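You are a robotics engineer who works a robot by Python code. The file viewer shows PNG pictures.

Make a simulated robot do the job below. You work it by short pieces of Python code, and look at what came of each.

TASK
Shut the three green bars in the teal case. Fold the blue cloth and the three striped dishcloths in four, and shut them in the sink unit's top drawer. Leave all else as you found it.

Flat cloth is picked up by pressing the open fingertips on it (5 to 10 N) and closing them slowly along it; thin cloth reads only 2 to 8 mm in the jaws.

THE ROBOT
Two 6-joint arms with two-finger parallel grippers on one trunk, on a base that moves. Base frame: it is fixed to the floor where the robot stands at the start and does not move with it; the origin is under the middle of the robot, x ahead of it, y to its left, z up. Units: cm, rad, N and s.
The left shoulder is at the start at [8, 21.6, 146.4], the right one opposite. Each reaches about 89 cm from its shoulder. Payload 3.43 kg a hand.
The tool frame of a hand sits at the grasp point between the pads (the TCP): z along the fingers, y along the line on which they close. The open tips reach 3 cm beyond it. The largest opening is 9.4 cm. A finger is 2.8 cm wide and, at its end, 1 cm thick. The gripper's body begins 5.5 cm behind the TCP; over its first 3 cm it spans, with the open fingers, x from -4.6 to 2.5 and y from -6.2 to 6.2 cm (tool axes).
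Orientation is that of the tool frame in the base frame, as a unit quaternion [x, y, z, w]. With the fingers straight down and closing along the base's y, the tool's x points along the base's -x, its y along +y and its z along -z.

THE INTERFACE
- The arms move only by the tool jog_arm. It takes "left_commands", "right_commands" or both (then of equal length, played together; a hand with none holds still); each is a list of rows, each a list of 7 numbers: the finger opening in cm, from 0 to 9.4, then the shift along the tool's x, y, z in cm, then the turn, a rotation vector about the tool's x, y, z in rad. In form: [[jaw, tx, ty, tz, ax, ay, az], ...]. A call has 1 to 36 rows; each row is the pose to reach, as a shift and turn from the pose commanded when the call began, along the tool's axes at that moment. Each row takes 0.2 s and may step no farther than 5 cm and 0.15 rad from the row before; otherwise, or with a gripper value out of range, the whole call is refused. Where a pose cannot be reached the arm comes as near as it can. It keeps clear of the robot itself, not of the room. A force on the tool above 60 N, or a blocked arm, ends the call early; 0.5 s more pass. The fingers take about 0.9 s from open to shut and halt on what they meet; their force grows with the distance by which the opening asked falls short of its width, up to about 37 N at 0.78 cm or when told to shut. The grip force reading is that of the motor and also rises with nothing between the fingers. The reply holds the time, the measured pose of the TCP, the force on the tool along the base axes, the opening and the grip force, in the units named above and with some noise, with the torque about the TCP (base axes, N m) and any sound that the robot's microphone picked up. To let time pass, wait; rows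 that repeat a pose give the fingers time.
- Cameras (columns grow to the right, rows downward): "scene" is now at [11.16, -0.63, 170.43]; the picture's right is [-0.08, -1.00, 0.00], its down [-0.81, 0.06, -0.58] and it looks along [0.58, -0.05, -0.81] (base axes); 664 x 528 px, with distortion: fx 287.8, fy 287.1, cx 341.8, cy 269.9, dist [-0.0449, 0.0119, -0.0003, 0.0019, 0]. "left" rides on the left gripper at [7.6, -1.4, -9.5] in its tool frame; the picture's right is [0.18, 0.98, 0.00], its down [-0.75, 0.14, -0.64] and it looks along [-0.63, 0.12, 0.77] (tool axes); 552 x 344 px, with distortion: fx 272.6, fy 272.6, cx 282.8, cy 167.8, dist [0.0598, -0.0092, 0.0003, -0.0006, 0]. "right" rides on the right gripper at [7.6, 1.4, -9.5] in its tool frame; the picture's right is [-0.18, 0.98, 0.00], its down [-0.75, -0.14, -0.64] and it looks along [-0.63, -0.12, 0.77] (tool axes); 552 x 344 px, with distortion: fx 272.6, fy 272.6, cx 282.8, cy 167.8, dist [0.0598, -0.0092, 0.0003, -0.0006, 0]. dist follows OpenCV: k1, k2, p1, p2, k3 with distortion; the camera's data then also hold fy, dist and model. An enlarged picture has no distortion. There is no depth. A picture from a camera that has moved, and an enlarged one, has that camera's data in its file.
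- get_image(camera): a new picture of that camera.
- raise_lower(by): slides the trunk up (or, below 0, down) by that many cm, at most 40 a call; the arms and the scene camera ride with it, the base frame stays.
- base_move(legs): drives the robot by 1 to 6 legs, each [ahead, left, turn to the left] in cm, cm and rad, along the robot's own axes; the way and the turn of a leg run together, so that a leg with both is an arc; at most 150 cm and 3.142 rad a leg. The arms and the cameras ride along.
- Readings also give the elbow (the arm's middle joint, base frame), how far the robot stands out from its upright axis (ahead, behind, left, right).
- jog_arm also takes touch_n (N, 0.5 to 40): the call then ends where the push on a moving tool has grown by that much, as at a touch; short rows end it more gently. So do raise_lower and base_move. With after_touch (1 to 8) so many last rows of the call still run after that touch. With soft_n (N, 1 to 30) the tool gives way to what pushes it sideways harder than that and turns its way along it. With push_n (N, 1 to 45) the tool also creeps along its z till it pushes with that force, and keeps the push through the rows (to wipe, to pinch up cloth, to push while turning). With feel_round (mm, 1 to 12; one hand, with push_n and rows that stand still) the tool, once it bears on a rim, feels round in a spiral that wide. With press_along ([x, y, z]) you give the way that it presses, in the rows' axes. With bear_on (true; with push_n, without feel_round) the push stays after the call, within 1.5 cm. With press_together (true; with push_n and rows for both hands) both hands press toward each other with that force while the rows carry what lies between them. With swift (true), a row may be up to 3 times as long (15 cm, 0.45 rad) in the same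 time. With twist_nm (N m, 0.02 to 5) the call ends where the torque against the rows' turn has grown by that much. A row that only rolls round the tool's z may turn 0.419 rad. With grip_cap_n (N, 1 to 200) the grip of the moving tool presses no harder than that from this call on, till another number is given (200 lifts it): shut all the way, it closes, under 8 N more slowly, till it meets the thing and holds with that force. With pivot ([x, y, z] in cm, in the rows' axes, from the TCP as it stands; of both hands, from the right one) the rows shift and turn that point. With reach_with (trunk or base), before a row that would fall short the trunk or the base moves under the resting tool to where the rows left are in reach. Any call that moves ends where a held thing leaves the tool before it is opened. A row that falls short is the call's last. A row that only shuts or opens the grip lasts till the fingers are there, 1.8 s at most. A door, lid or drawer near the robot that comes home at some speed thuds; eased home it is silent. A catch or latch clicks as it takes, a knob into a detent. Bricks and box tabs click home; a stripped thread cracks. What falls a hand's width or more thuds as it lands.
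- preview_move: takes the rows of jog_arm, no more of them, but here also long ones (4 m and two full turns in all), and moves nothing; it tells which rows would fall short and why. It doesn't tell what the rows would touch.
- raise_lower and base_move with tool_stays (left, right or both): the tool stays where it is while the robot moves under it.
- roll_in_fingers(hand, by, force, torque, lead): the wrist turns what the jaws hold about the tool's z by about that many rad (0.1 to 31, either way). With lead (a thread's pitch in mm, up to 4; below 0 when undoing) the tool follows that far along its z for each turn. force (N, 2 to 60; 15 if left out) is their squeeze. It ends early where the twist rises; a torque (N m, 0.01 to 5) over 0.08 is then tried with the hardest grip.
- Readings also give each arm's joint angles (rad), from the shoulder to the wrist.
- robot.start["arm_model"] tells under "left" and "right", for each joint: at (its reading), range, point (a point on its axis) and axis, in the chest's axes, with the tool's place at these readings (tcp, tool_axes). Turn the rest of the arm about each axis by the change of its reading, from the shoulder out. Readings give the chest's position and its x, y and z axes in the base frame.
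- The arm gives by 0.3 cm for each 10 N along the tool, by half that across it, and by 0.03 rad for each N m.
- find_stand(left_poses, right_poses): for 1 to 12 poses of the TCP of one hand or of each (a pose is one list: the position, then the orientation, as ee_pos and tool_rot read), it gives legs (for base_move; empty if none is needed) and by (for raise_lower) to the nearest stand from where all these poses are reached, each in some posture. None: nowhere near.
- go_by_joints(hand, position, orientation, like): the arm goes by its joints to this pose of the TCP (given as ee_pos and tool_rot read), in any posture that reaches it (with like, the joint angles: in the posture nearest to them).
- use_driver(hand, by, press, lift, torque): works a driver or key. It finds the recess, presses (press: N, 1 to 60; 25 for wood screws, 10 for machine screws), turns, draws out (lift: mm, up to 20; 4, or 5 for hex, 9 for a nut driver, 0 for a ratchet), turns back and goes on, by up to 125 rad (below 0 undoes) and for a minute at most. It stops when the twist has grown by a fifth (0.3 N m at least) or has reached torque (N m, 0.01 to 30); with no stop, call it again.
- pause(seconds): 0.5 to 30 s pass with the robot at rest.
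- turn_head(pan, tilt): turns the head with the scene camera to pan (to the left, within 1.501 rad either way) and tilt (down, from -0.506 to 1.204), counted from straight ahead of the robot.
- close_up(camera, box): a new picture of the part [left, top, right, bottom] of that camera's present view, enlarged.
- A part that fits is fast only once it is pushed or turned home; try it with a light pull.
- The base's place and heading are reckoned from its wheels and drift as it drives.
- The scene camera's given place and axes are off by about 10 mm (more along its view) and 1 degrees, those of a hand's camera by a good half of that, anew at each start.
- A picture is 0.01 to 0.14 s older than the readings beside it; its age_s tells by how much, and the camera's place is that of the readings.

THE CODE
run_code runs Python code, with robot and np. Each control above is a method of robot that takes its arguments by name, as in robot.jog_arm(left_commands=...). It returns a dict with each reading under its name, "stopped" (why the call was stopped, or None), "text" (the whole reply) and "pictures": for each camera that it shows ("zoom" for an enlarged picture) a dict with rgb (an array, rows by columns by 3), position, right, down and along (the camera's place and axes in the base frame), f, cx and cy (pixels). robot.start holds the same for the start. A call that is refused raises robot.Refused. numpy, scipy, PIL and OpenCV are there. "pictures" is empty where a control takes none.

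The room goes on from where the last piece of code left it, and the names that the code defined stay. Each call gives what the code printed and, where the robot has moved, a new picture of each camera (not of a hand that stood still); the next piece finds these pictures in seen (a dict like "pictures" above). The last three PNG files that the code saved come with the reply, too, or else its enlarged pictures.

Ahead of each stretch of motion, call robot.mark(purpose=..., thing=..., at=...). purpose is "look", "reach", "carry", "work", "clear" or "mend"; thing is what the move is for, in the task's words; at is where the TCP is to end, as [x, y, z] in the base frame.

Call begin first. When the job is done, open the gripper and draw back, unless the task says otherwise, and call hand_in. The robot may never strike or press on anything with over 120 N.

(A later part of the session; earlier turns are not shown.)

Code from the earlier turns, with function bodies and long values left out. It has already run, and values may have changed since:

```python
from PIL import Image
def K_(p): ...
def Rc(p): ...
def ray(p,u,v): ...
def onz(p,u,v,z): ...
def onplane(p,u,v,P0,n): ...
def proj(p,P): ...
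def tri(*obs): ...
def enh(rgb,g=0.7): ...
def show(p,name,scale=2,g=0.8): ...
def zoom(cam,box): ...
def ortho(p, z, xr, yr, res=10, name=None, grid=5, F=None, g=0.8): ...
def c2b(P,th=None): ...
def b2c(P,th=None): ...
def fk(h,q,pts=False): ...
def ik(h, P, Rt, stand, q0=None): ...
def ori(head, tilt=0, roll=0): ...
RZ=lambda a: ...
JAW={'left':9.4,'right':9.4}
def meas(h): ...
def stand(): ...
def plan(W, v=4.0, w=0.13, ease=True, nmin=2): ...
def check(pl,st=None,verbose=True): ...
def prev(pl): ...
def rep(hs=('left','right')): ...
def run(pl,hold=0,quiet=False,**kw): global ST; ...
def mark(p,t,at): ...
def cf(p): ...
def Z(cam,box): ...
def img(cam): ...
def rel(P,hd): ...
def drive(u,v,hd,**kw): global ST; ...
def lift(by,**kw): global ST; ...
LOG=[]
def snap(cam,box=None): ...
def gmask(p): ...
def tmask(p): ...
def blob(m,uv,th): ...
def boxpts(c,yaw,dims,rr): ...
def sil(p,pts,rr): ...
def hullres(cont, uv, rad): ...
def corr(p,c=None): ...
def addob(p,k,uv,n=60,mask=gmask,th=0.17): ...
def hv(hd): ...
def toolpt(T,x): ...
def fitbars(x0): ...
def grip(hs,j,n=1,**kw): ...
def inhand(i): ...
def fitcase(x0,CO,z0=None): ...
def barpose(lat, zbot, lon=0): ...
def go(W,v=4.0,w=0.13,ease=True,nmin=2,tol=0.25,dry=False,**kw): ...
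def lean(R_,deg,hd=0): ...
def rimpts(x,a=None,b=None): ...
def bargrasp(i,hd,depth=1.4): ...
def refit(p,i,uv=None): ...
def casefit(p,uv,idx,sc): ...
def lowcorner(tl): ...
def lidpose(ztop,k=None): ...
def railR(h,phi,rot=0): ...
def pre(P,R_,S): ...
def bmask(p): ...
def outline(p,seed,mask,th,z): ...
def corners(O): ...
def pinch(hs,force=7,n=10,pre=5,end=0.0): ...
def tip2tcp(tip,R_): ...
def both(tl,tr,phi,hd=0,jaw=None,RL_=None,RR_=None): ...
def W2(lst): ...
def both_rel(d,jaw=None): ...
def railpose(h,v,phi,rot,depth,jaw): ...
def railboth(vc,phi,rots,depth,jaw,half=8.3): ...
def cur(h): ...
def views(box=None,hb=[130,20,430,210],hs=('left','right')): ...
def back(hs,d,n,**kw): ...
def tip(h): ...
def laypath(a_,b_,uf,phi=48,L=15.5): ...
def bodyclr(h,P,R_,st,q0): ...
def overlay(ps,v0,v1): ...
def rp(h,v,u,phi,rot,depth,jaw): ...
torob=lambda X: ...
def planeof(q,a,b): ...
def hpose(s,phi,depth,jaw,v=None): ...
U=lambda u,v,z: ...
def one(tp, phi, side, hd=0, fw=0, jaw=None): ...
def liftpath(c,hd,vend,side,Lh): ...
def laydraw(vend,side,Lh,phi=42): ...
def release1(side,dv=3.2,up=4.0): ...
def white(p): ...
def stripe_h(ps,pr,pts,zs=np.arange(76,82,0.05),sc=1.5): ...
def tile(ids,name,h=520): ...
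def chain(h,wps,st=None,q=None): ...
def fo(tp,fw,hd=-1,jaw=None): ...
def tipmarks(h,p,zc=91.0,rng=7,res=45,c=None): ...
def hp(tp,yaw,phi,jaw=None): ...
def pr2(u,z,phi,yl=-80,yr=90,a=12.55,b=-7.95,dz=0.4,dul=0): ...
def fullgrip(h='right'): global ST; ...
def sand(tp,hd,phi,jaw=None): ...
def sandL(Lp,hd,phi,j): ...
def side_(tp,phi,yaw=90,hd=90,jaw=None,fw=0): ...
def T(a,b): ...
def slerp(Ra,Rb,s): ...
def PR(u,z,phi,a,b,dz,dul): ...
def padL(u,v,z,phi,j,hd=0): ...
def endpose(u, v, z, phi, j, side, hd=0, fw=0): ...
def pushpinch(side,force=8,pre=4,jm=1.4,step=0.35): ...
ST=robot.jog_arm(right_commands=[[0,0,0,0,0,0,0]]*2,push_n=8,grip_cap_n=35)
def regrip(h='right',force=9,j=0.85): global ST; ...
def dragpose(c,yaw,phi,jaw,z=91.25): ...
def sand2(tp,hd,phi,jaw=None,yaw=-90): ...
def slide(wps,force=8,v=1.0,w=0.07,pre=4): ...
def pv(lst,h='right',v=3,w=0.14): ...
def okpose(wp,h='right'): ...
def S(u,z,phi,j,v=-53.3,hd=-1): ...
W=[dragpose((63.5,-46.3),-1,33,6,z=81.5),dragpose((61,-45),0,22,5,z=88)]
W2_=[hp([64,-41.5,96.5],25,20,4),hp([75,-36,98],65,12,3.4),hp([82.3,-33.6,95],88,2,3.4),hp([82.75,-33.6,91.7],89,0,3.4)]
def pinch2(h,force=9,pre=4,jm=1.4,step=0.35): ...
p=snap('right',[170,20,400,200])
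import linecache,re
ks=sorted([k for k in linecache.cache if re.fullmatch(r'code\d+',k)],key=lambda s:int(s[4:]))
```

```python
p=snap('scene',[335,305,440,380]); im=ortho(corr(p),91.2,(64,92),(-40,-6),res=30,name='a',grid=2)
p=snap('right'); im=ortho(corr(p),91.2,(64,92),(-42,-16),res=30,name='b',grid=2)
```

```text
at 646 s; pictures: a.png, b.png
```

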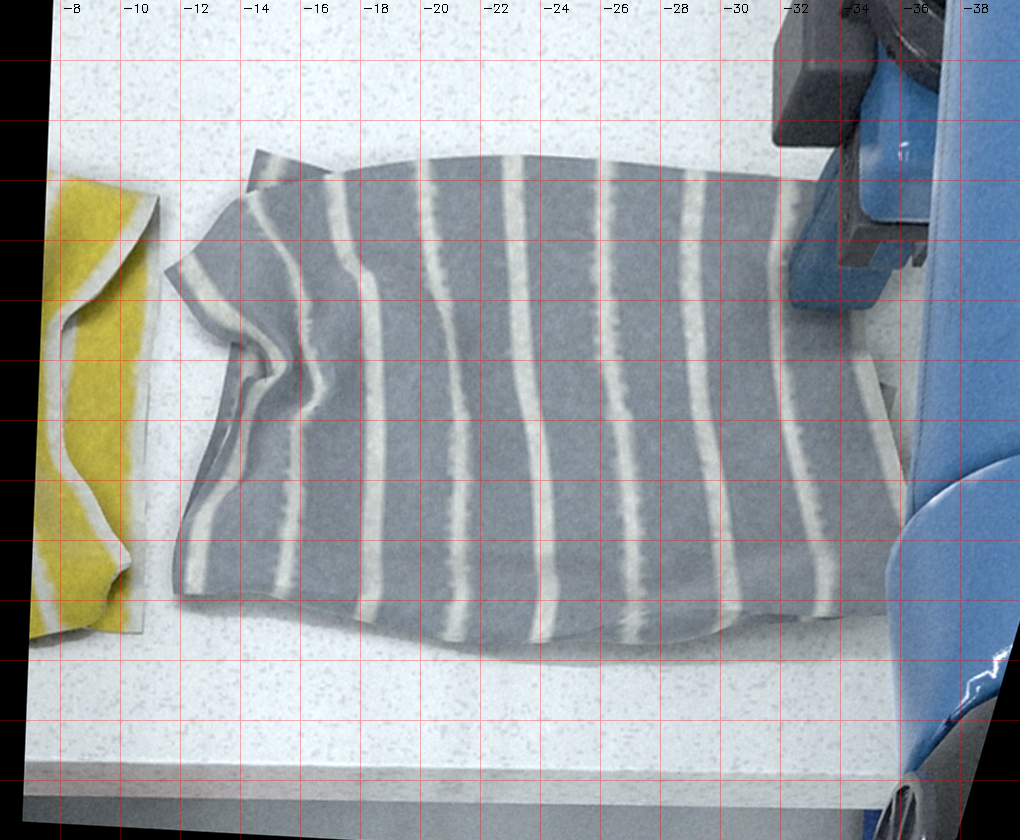

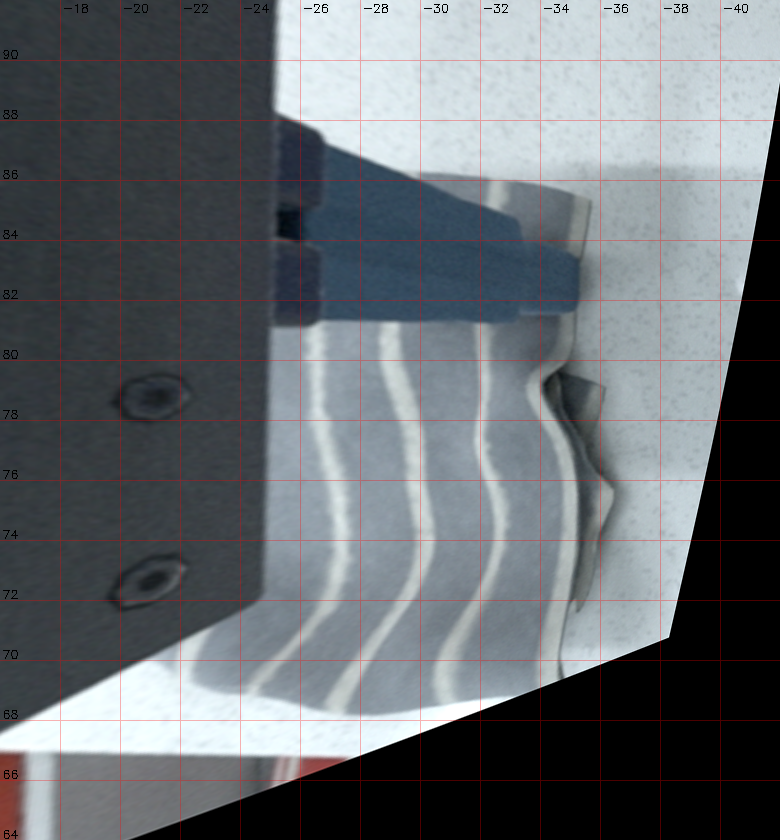

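```python
W=[hp([82.3,-33,94.5],80,0,2.0),hp([80.8,-26,95.5],25,0,7),dragpose((80,-23.5),0,0,8,z=94),dragpose((80,-23.5),0,0,8,z=91.35)]
mark('reach','grey striped dishcloth',W[-1][0])
go({'right':W},v=2.2,w=0.14)
p=snap('right'); show(p,'right0',1.4)
z0=91.35
L=[dragpose((79.3,-23.9),25,0,8,z=z0),dragpose((77.8,-24),55,0,8,z=z0),dragpose((75.6,-23.5),82,0,8,z=z0),dragpose((72.8,-23),100,0,8,z=z0)]
mark('work','grey striped dishcloth',L[-1][0])
slide(L,force=9,v=1.0,w=0.08,pre=3)
print(tip('right'))
p=snap('right'); show(p,'right',1.6)
p=snap('scene',[320,280,460,420]); show(p,'a',1.5)
```

```text
right P [ 80.061 -23.531  94.22 ] z [ 0.01  -0.001 -1.   ] F [-1.764  0.37   8.   ] open 7.87 grip 0.2 q [-0.037  0.431  0.     1.119 -0.002 -1.541  0.101]
stand [ 20.586  -7.431   0.062 150.4  ] stopped: None t 649.7 []
29
right P [ 73.025 -22.976  94.22 ] z [ 0.007  0.001 -1.   ] F [-0.838  1.139  9.6  ] open 7.84 grip 0.1 q [-0.065  0.215  0.     1.438  0.    -1.646 -1.616]
stand [ 20.619  -7.416   0.062 150.4  ] stopped: None t 655.9 []
[ 73.046 -22.972  91.22 ]
at 656 s; pictures: scene, right, right0.png, right.png, a.png
```

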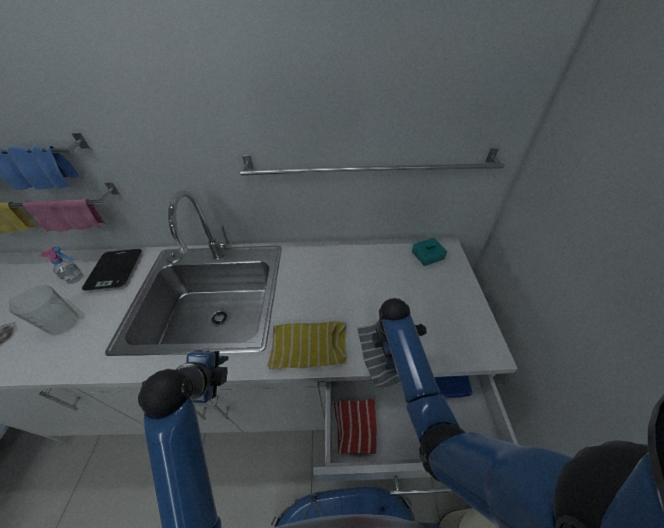

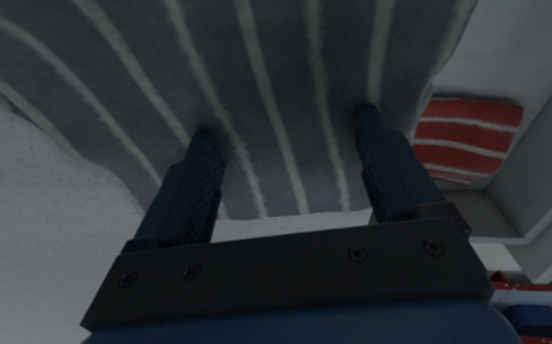

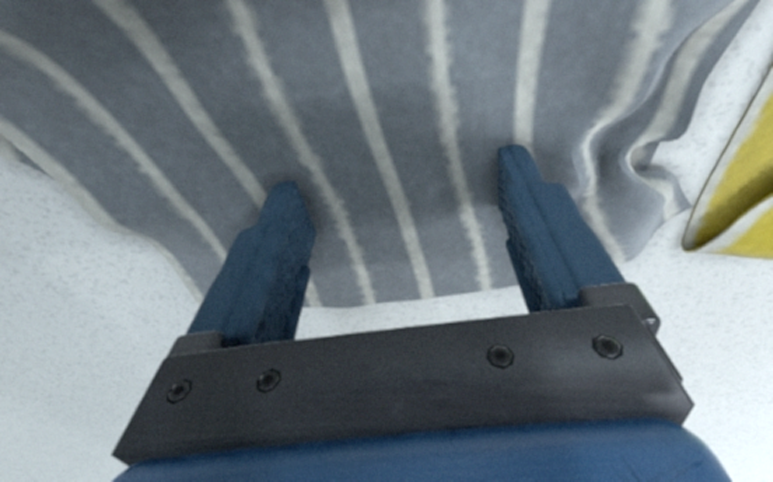

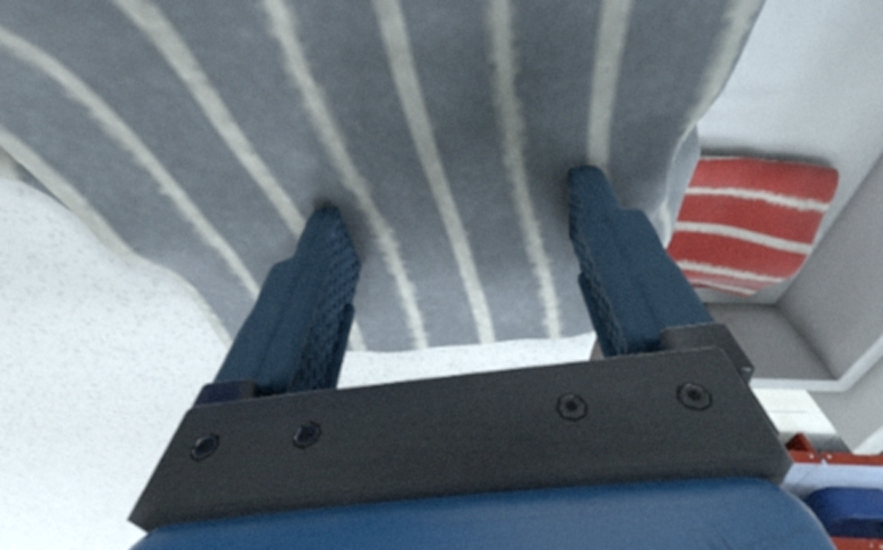

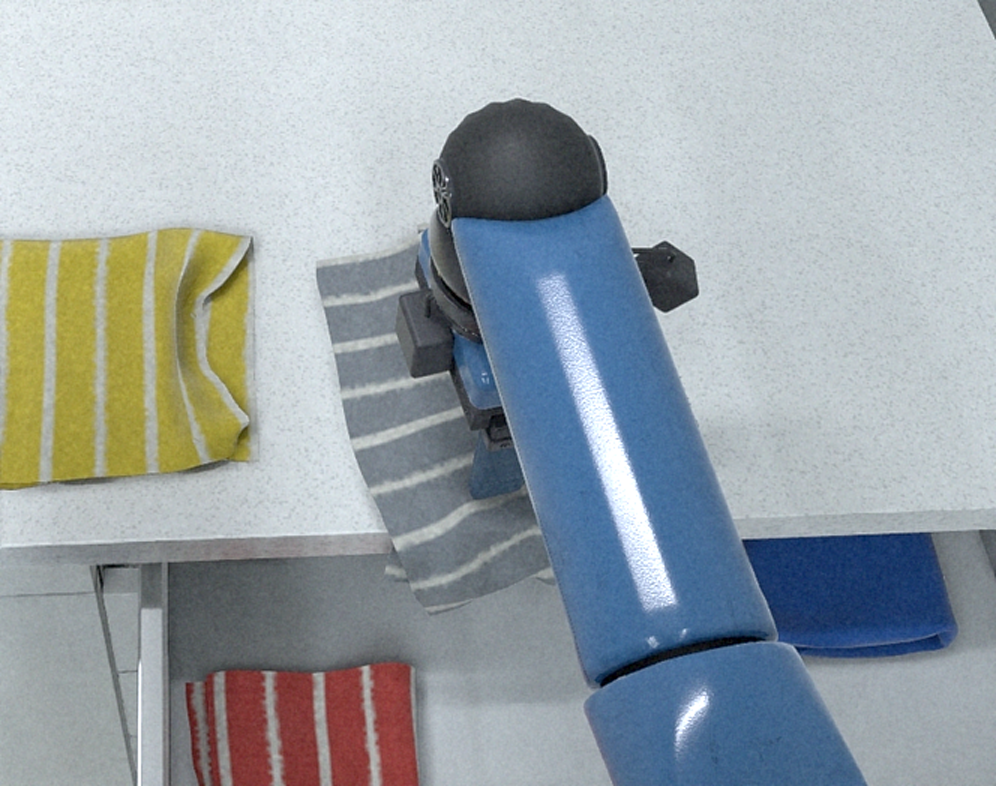

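```python
def S(u,z,phi,j,v=-25,hd=-1): return sand2([u,v,z],hd,phi,j,yaw=90)
lst=[hp([72.6,-23.2,93.8],98,4,7.8),hp([69.5,-24,96],93,18,7.5),S(65,95.8,36,7.2),S(61.6,92.8,54,7),S(61.8,90.8,60,7)]
go({'right':lst},v=2.2,w=0.12,dry=True)
mark('reach','grey striped dishcloth',[63.3,-25,92.6])
go({'right':lst},v=2.2,w=0.12)
p=snap('right'); show(p,'right',1.8)
p=snap('scene',[350,345,430,415]); show(p,'a',1.6)
p=snap('left',[180,170,290,240]); show(p,'left',1.7)
```

```text
right n 12 err 0.00 row 0 wrist min -1.68 max -0.34 elbow 1.47..2.05 q end [-0.258 -0.557  0.     1.75  -1.051 -0.336 -0.372]
right rows 12 ik err 0.00 max dq 0.33 q end [-0.258 -0.557  0.     1.75  -1.051 -0.336 -0.372] elbow [ 14.715 -33.473 117.686] arm low over counter 115.3 cam low 97.0
every row is in reach
right P [ 58.971 -24.995  91.87 ] z [ 0.862 -0.019 -0.506] F [-4.722  4.866  0.9  ] open 6.97 grip 0.1 q [-0.269 -0.559  0.     1.74  -1.075 -0.346 -0.34 ]
stand [ 20.723  -7.462   0.062 150.39 ] stopped: None t 660.6 []
at 661 s; pictures: scene, right, right.png, a.png, left.png
```

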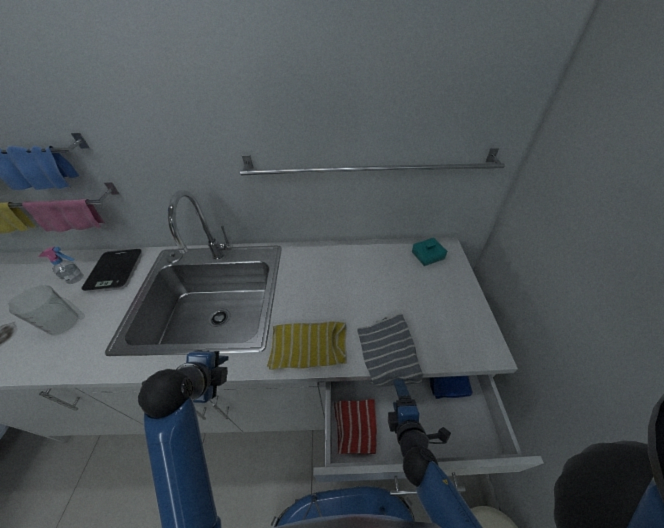

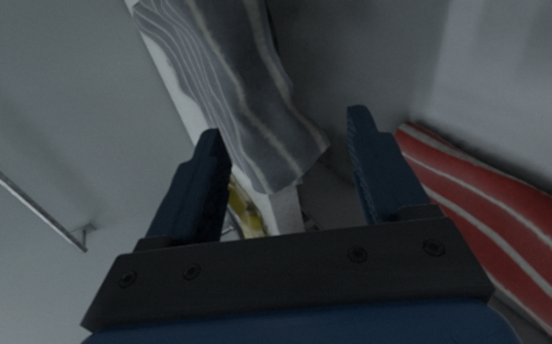

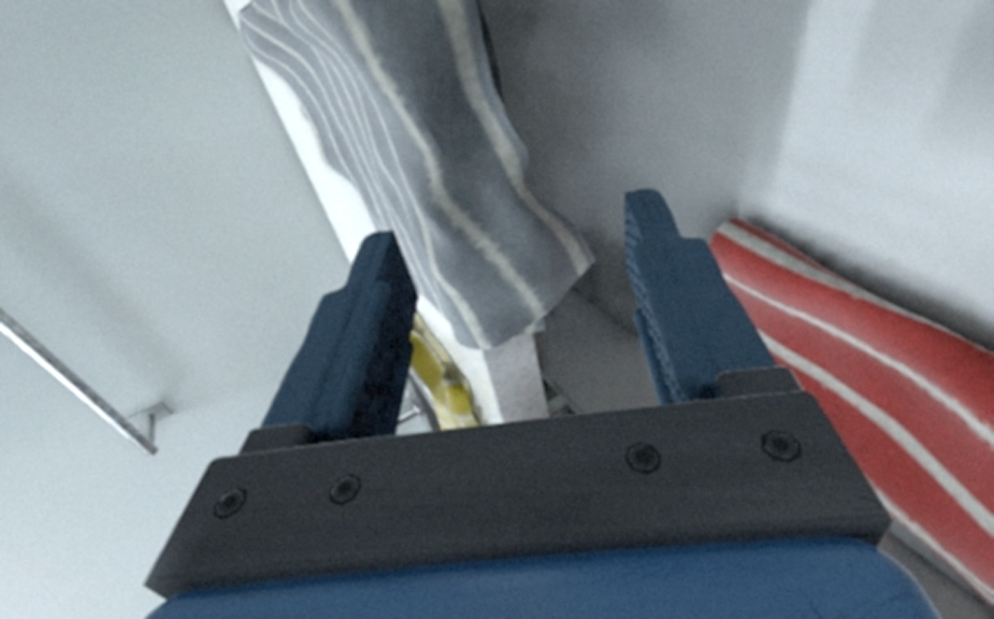

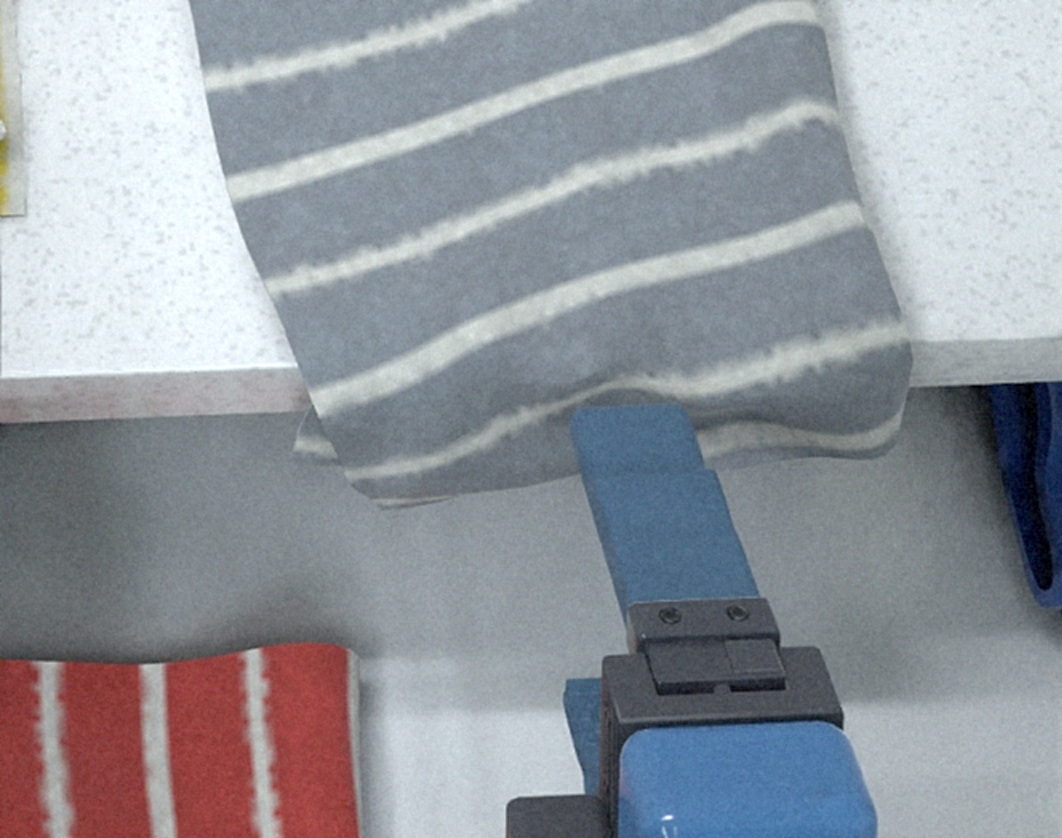

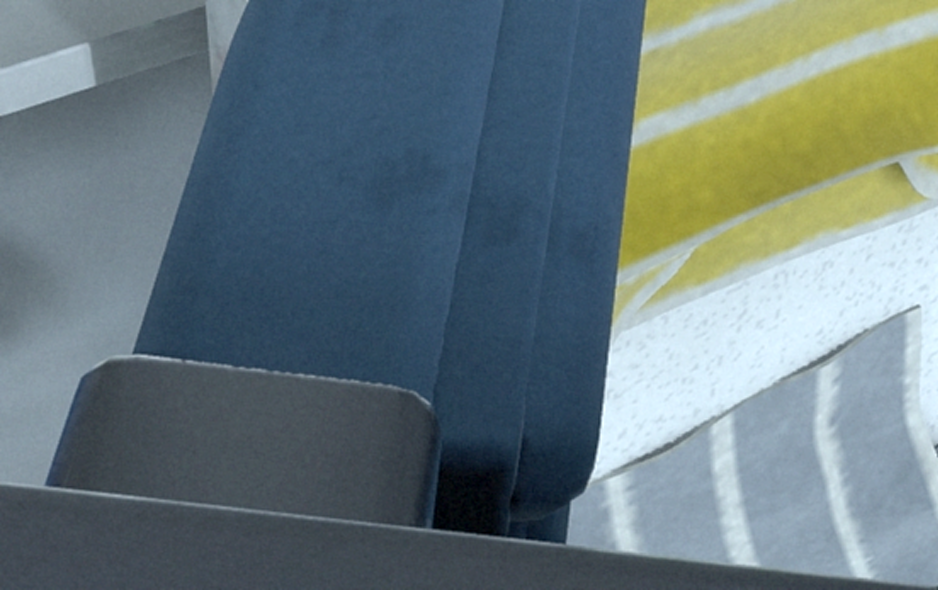

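```python
cr,cs=corr(LOG[-3]),corr(LOG[-2])
print('TL',tri((cs,380/1.6,509/1.6),(cr,595/1.8,262/1.8)))
print('lower corner',tri((cs,295/1.6,458/1.6),(cr,544/1.8,328/1.8)))
print('stripe2 end',tri((cs,348/1.6,473/1.6),(cr,540/1.8,318/1.8)))
print('stripe3 end',tri((cs,316/1.6,402/1.6),(cr,483/1.8,348/1.8)))
for x,y in [(530,185),(528,155),(510,120),(495,85),(485,40)]:
    o,r=ray(cr,x/1.8,y/1.8); T_=np.linspace(8,25,200); X=o+T_[:,None]*r; uv=proj(cs,X)*1.6
    yy=np.interp(uv[:,0],[380,450,580,700,760,880],[509,497,475,467,460,456]); i=np.argmin(np.abs(uv[:,1]-yy)); print((x,y),np.round(X[i],1))
print('crease',np.round(onz(cs,905/1.6,420/1.6,90.5),1),np.round(onz(cs,910/1.6,350/1.6,91.5),1))
p=snap('right',[230,0,370,200]); show(p,'right',2,0.6)
```

```text
TL (array([ 65.226, -19.921,  84.676]), [0.04, 0.04])
lower corner (array([ 65.491, -17.455,  87.841]), [0.03, 0.03])
stripe2 end (array([ 64.887, -18.736,  88.246]), [0.04, 0.04])
stripe3 end (array([ 65.75 , -17.864,  90.983]), [0.12, 0.12])
(530, 185) [ 64.6 -25.4  87.8]
(528, 155) [ 64.7 -26.5  87.6]
(510, 120) [ 64.5 -27.9  88.2]
(495, 85) [ 64.4 -29.2  88.5]
(485, 40) [ 64.4 -30.5  88.6]
crease [ 64.5 -32.7  90.5] [ 65.9 -33.   91.5]
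at 661 s; pictures: right.png
```

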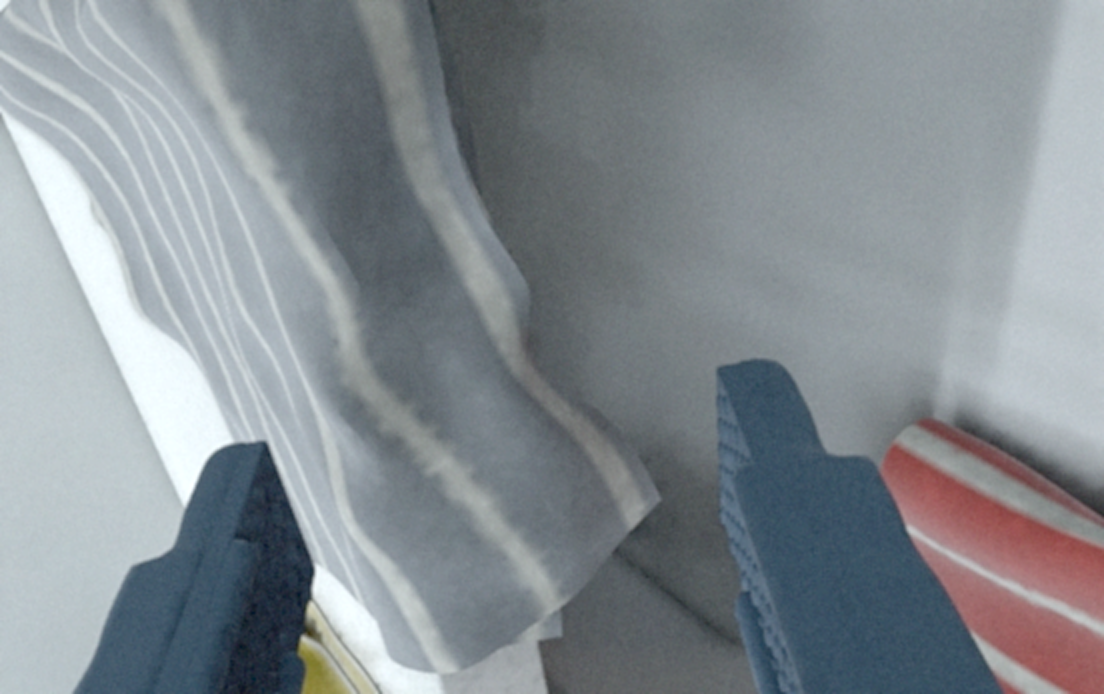

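```python
def SL(u,z,phi,j,v=-25.3,hd=-1): return sandL([u,v,z],hd,phi,j)
lst=[SL(62.6,85.9,66,7.8),SL(66.1,85.7,68,7.8),SL(66.1,86.7,68,7.0),SL(65.3,88.2,68,5.4),SL(65.1,89.6,67,3.9)]
go({'right':lst},v=1.0,w=0.08,dry=True)
go({'right':lst},v=1.0,w=0.08)
p=snap('right',[170,0,400,200]); show(p,'right',1.9,0.6)
p=snap('scene',[350,345,430,415]); show(p,'a',1.5)
```

```text
right n 11 err 0.00 row 3 wrist min -0.33 max -0.23 elbow 1.51..1.72 q end [-0.184 -0.47   0.     1.638 -1.523 -0.242  0.056]
right rows 11 ik err 0.00 max dq 0.24 q end [-0.184 -0.47   0.     1.638 -1.523 -0.242  0.056] elbow [ 17.299 -31.69  116.414] arm low over counter None cam low 94.0
every row is in reach
right P [ 63.128 -25.264  92.57 ] z [ 0.923 -0.011 -0.385] F [-4.013  3.544 -0.8  ] open 3.86 grip 0.0 q [-0.176 -0.469  0.     1.637 -1.555 -0.23   0.082]
stand [ 20.713  -7.461   0.062 150.39 ] stopped: None t 663.3 []
at 663 s; pictures: scene, right, right.png, a.png
```

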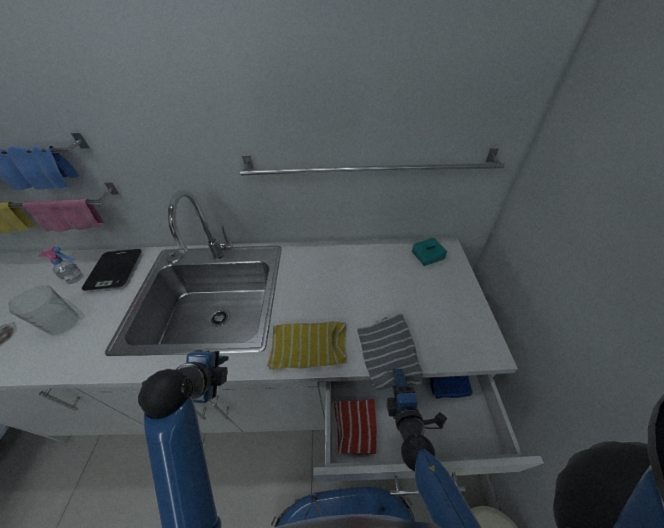

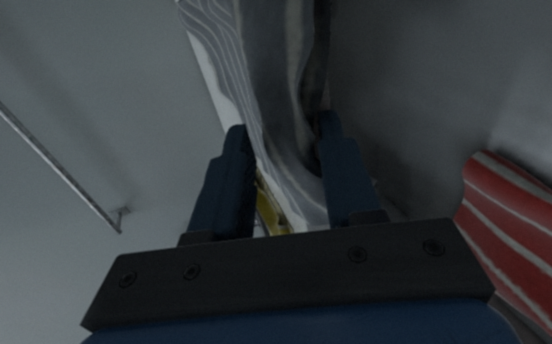

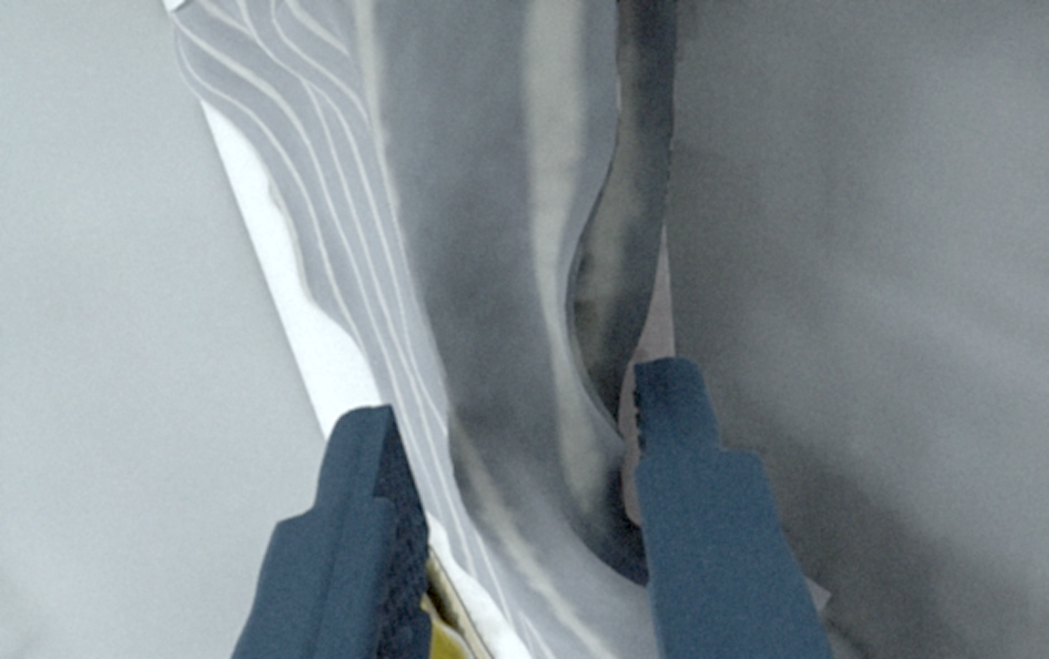

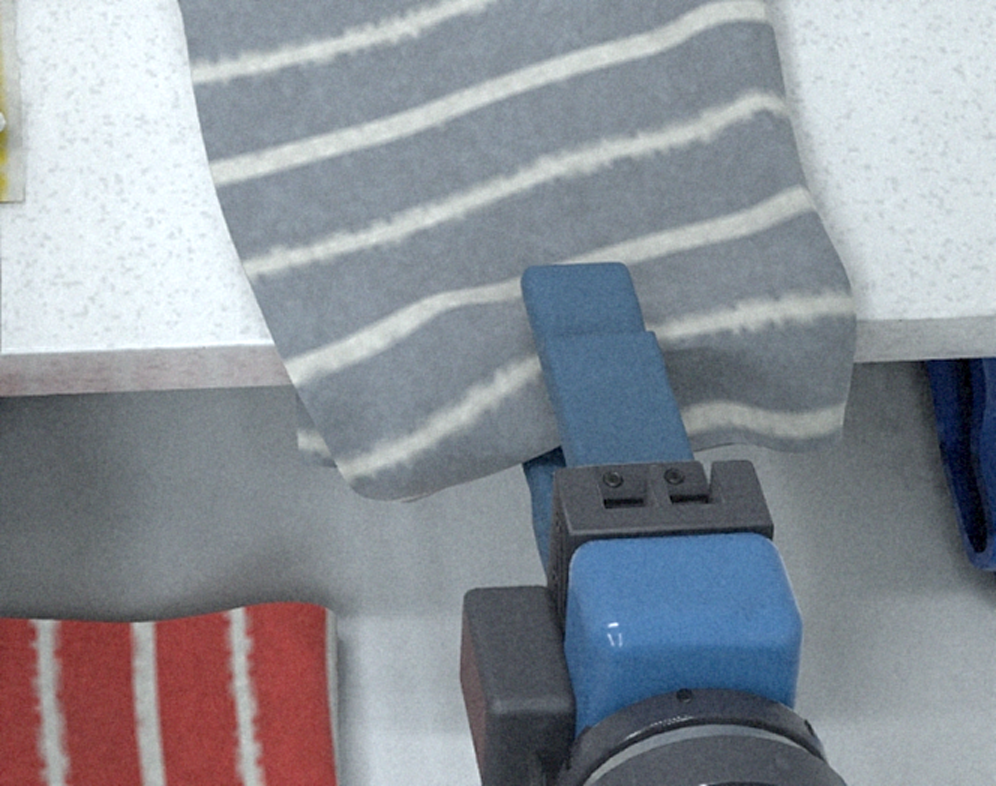

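```python
cs=corr(LOG[-1]); print([np.round(onz(cs,560/1.5,447/1.5,z),2) for z in (90,90.5)])
go({'right':[SL(64.15,90.5,68,3.6)]},v=0.5,w=0.08,quiet=True)
p=snap('right',[170,0,400,200]); show(p,'right0',1.6,0.6)
go({'right':[SL(65.0,90.8,70,3.2),SL(65.9,90.8,70,2.6)]},v=0.5,w=0.08)
p=snap('right',[170,0,400,200]); show(p,'right',1.9,0.6)
p=snap('scene',[350,345,430,415]); show(p,'a',1.5)
```

```text
[array([ 63.74, -24.75,  90.  ]), array([ 63.55, -24.65,  90.5 ])]
right P [ 63.503 -25.26   93.07 ] z [ 0.939 -0.01  -0.344] F [-5.223  4.234 -0.1  ] open 2.76 grip 0.0 q [-0.178 -0.464  0.     1.62  -1.796 -0.243  0.318]
stand [ 20.713  -7.461   0.062 150.39 ] stopped: None t 665.7 []
at 666 s; pictures: scene, right, right0.png, right.png, a.png
```

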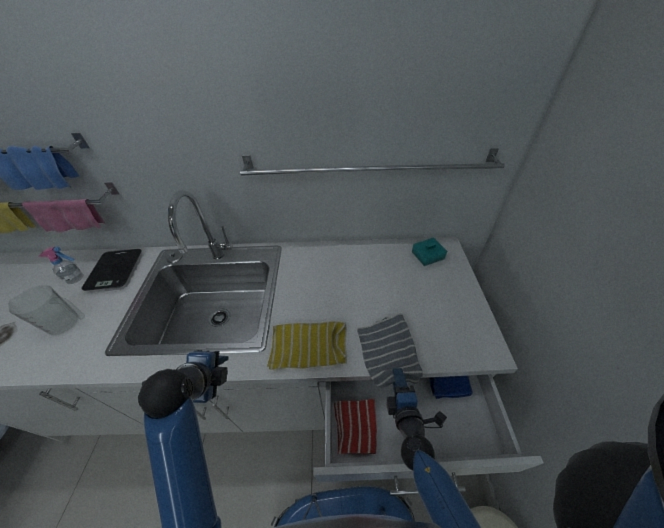

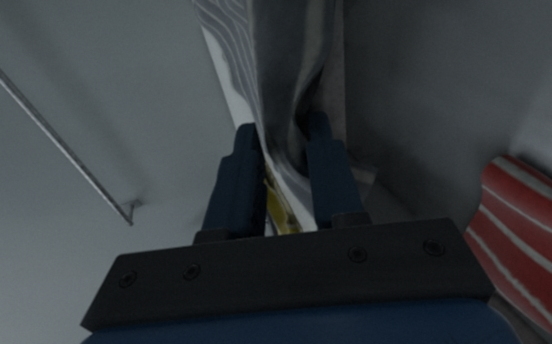

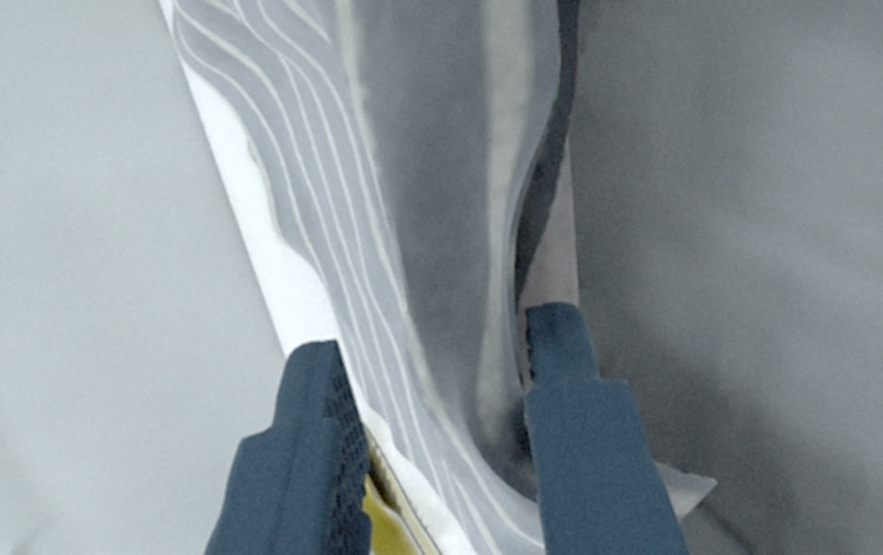

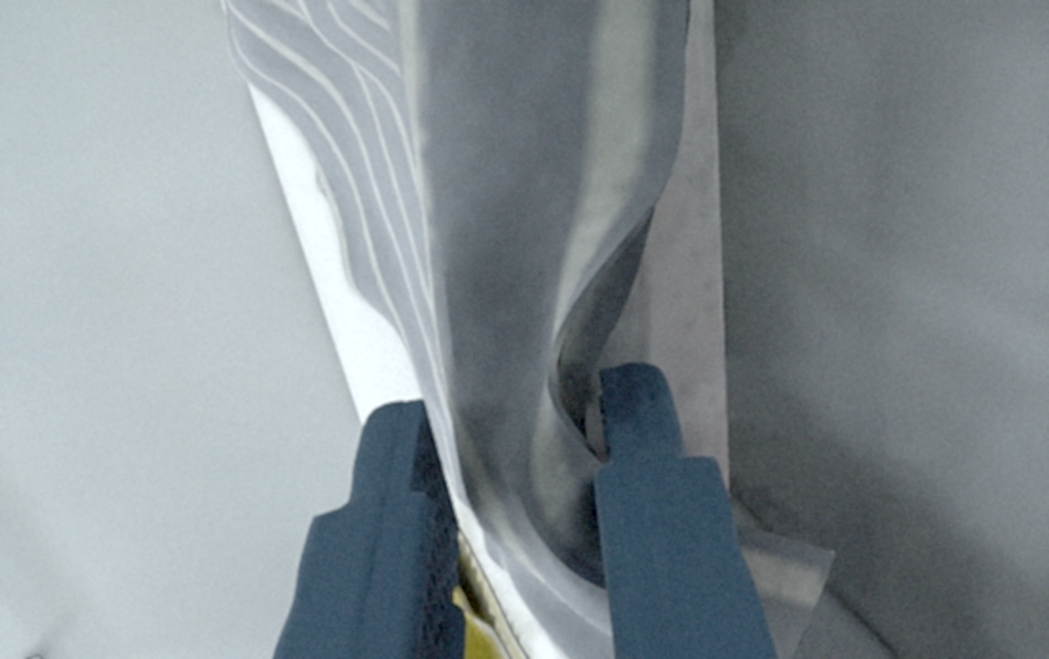

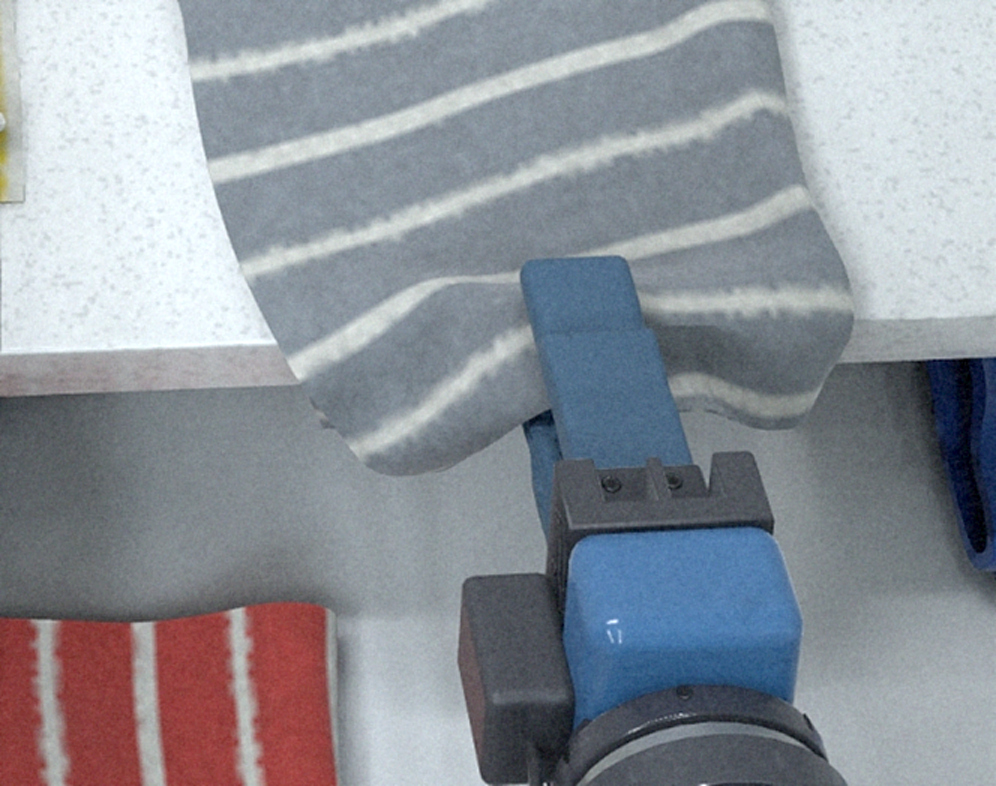

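```python
go({'right':[SL(65.1,90.8,70,2.2),SL(64.75,90.85,70,1.4)]},v=0.5,w=0.08,quiet=True)
p=snap('right',[200,40,360,200]); show(p,'right0',1.6,0.6)
grip('right',0.0)
if ST['right_finger_force']<10:
    ST=robot.jog_arm(right_commands=[[0.8,0,0,0,0,0,0],[0,0,0,0,0,0,0]]); rep(['right'])
p=snap('right',[170,0,400,200]); show(p,'right',1.9,0.6)
p=snap('scene',[350,345,430,415]); show(p,'a',1.5)
```

```text
right P [ 62.183 -25.292  92.57 ] z [ 0.941 -0.011 -0.337] F [-4.827  4.174  1.6  ] open 0.87 grip 35.6 q [-0.201 -0.487  0.     1.607 -1.909 -0.274  0.443]
stand [ 20.702  -7.469   0.062 150.39 ] stopped: None t 668.2 []
at 668 s; pictures: scene, right, right0.png, right.png, a.png
```

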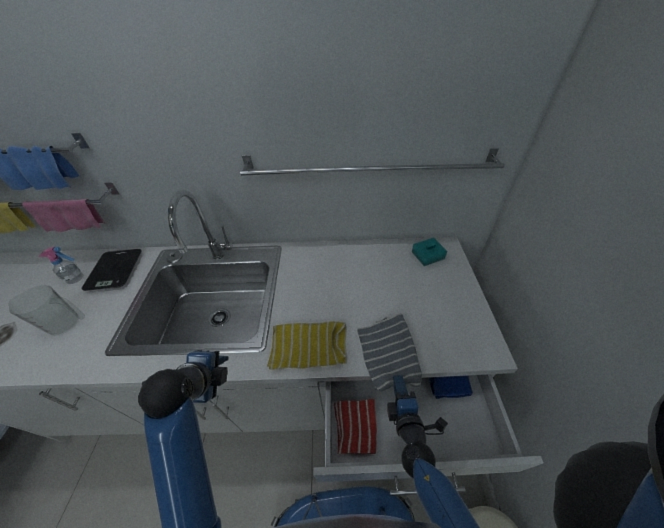

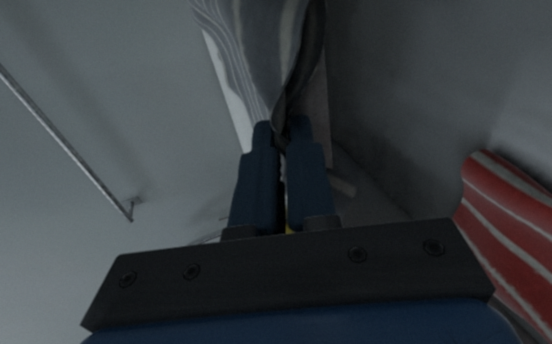

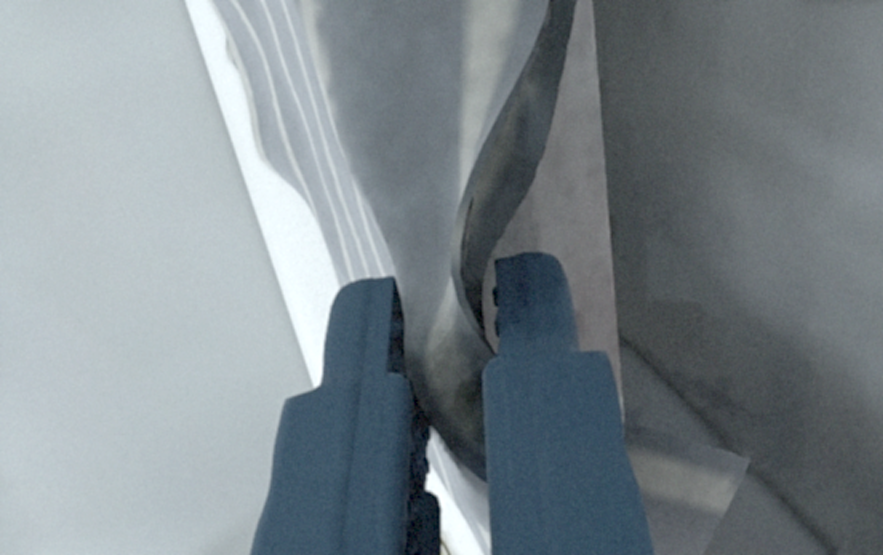

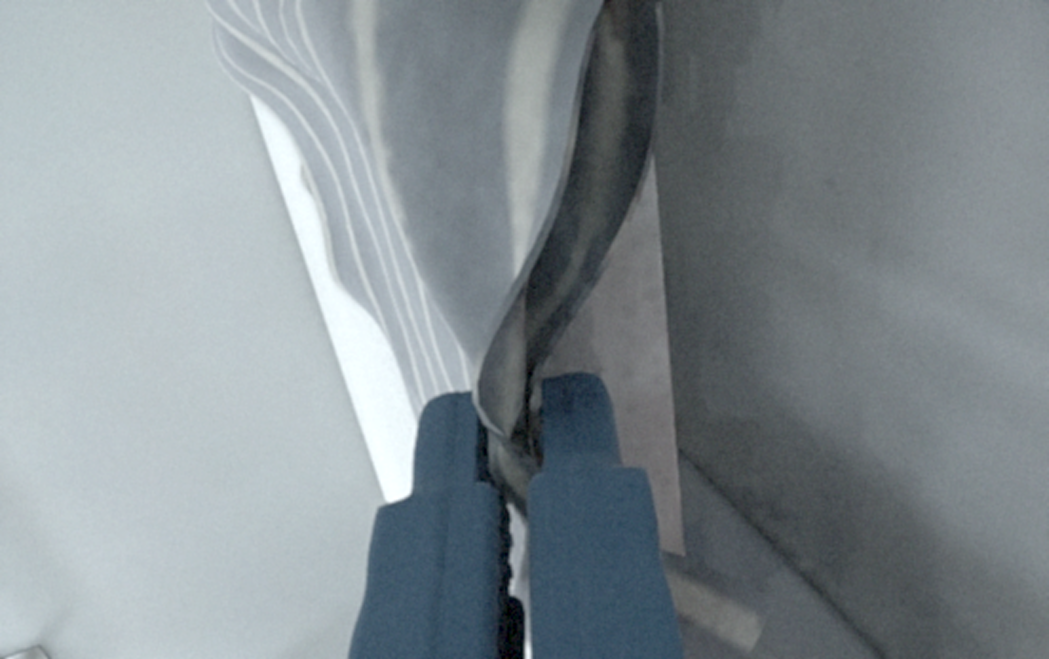

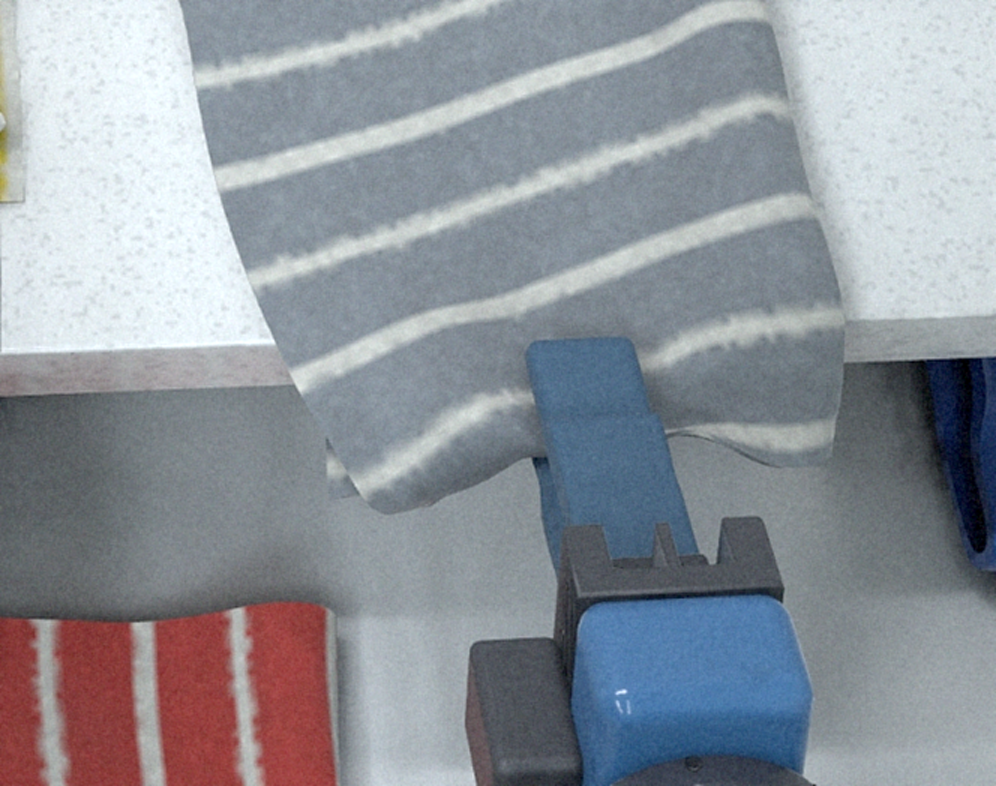

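```python
mark('carry','grey striped dishcloth',[63,-25.3,96.5])
go({'right':[S(65.6,95.0,62,None,-25.3)]},v=1.2,w=0.1)
p=snap('right',[170,0,400,200]); show(p,'right',1.9,0.6)
p=snap('scene',[350,335,430,405]); show(p,'a',1.5)
```

```text
right P [ 62.929 -25.243  96.41 ] z [ 0.885 -0.014 -0.465] F [-5.951  3.434  0.7  ] open 0.85 grip 35.2 q [-0.176 -0.52   0.     1.85  -0.733 -0.34  -0.75 ]
stand [ 20.713  -7.461   0.062 150.39 ] stopped: None t 669.5 []
at 669 s; pictures: scene, right, right.png, a.png
```

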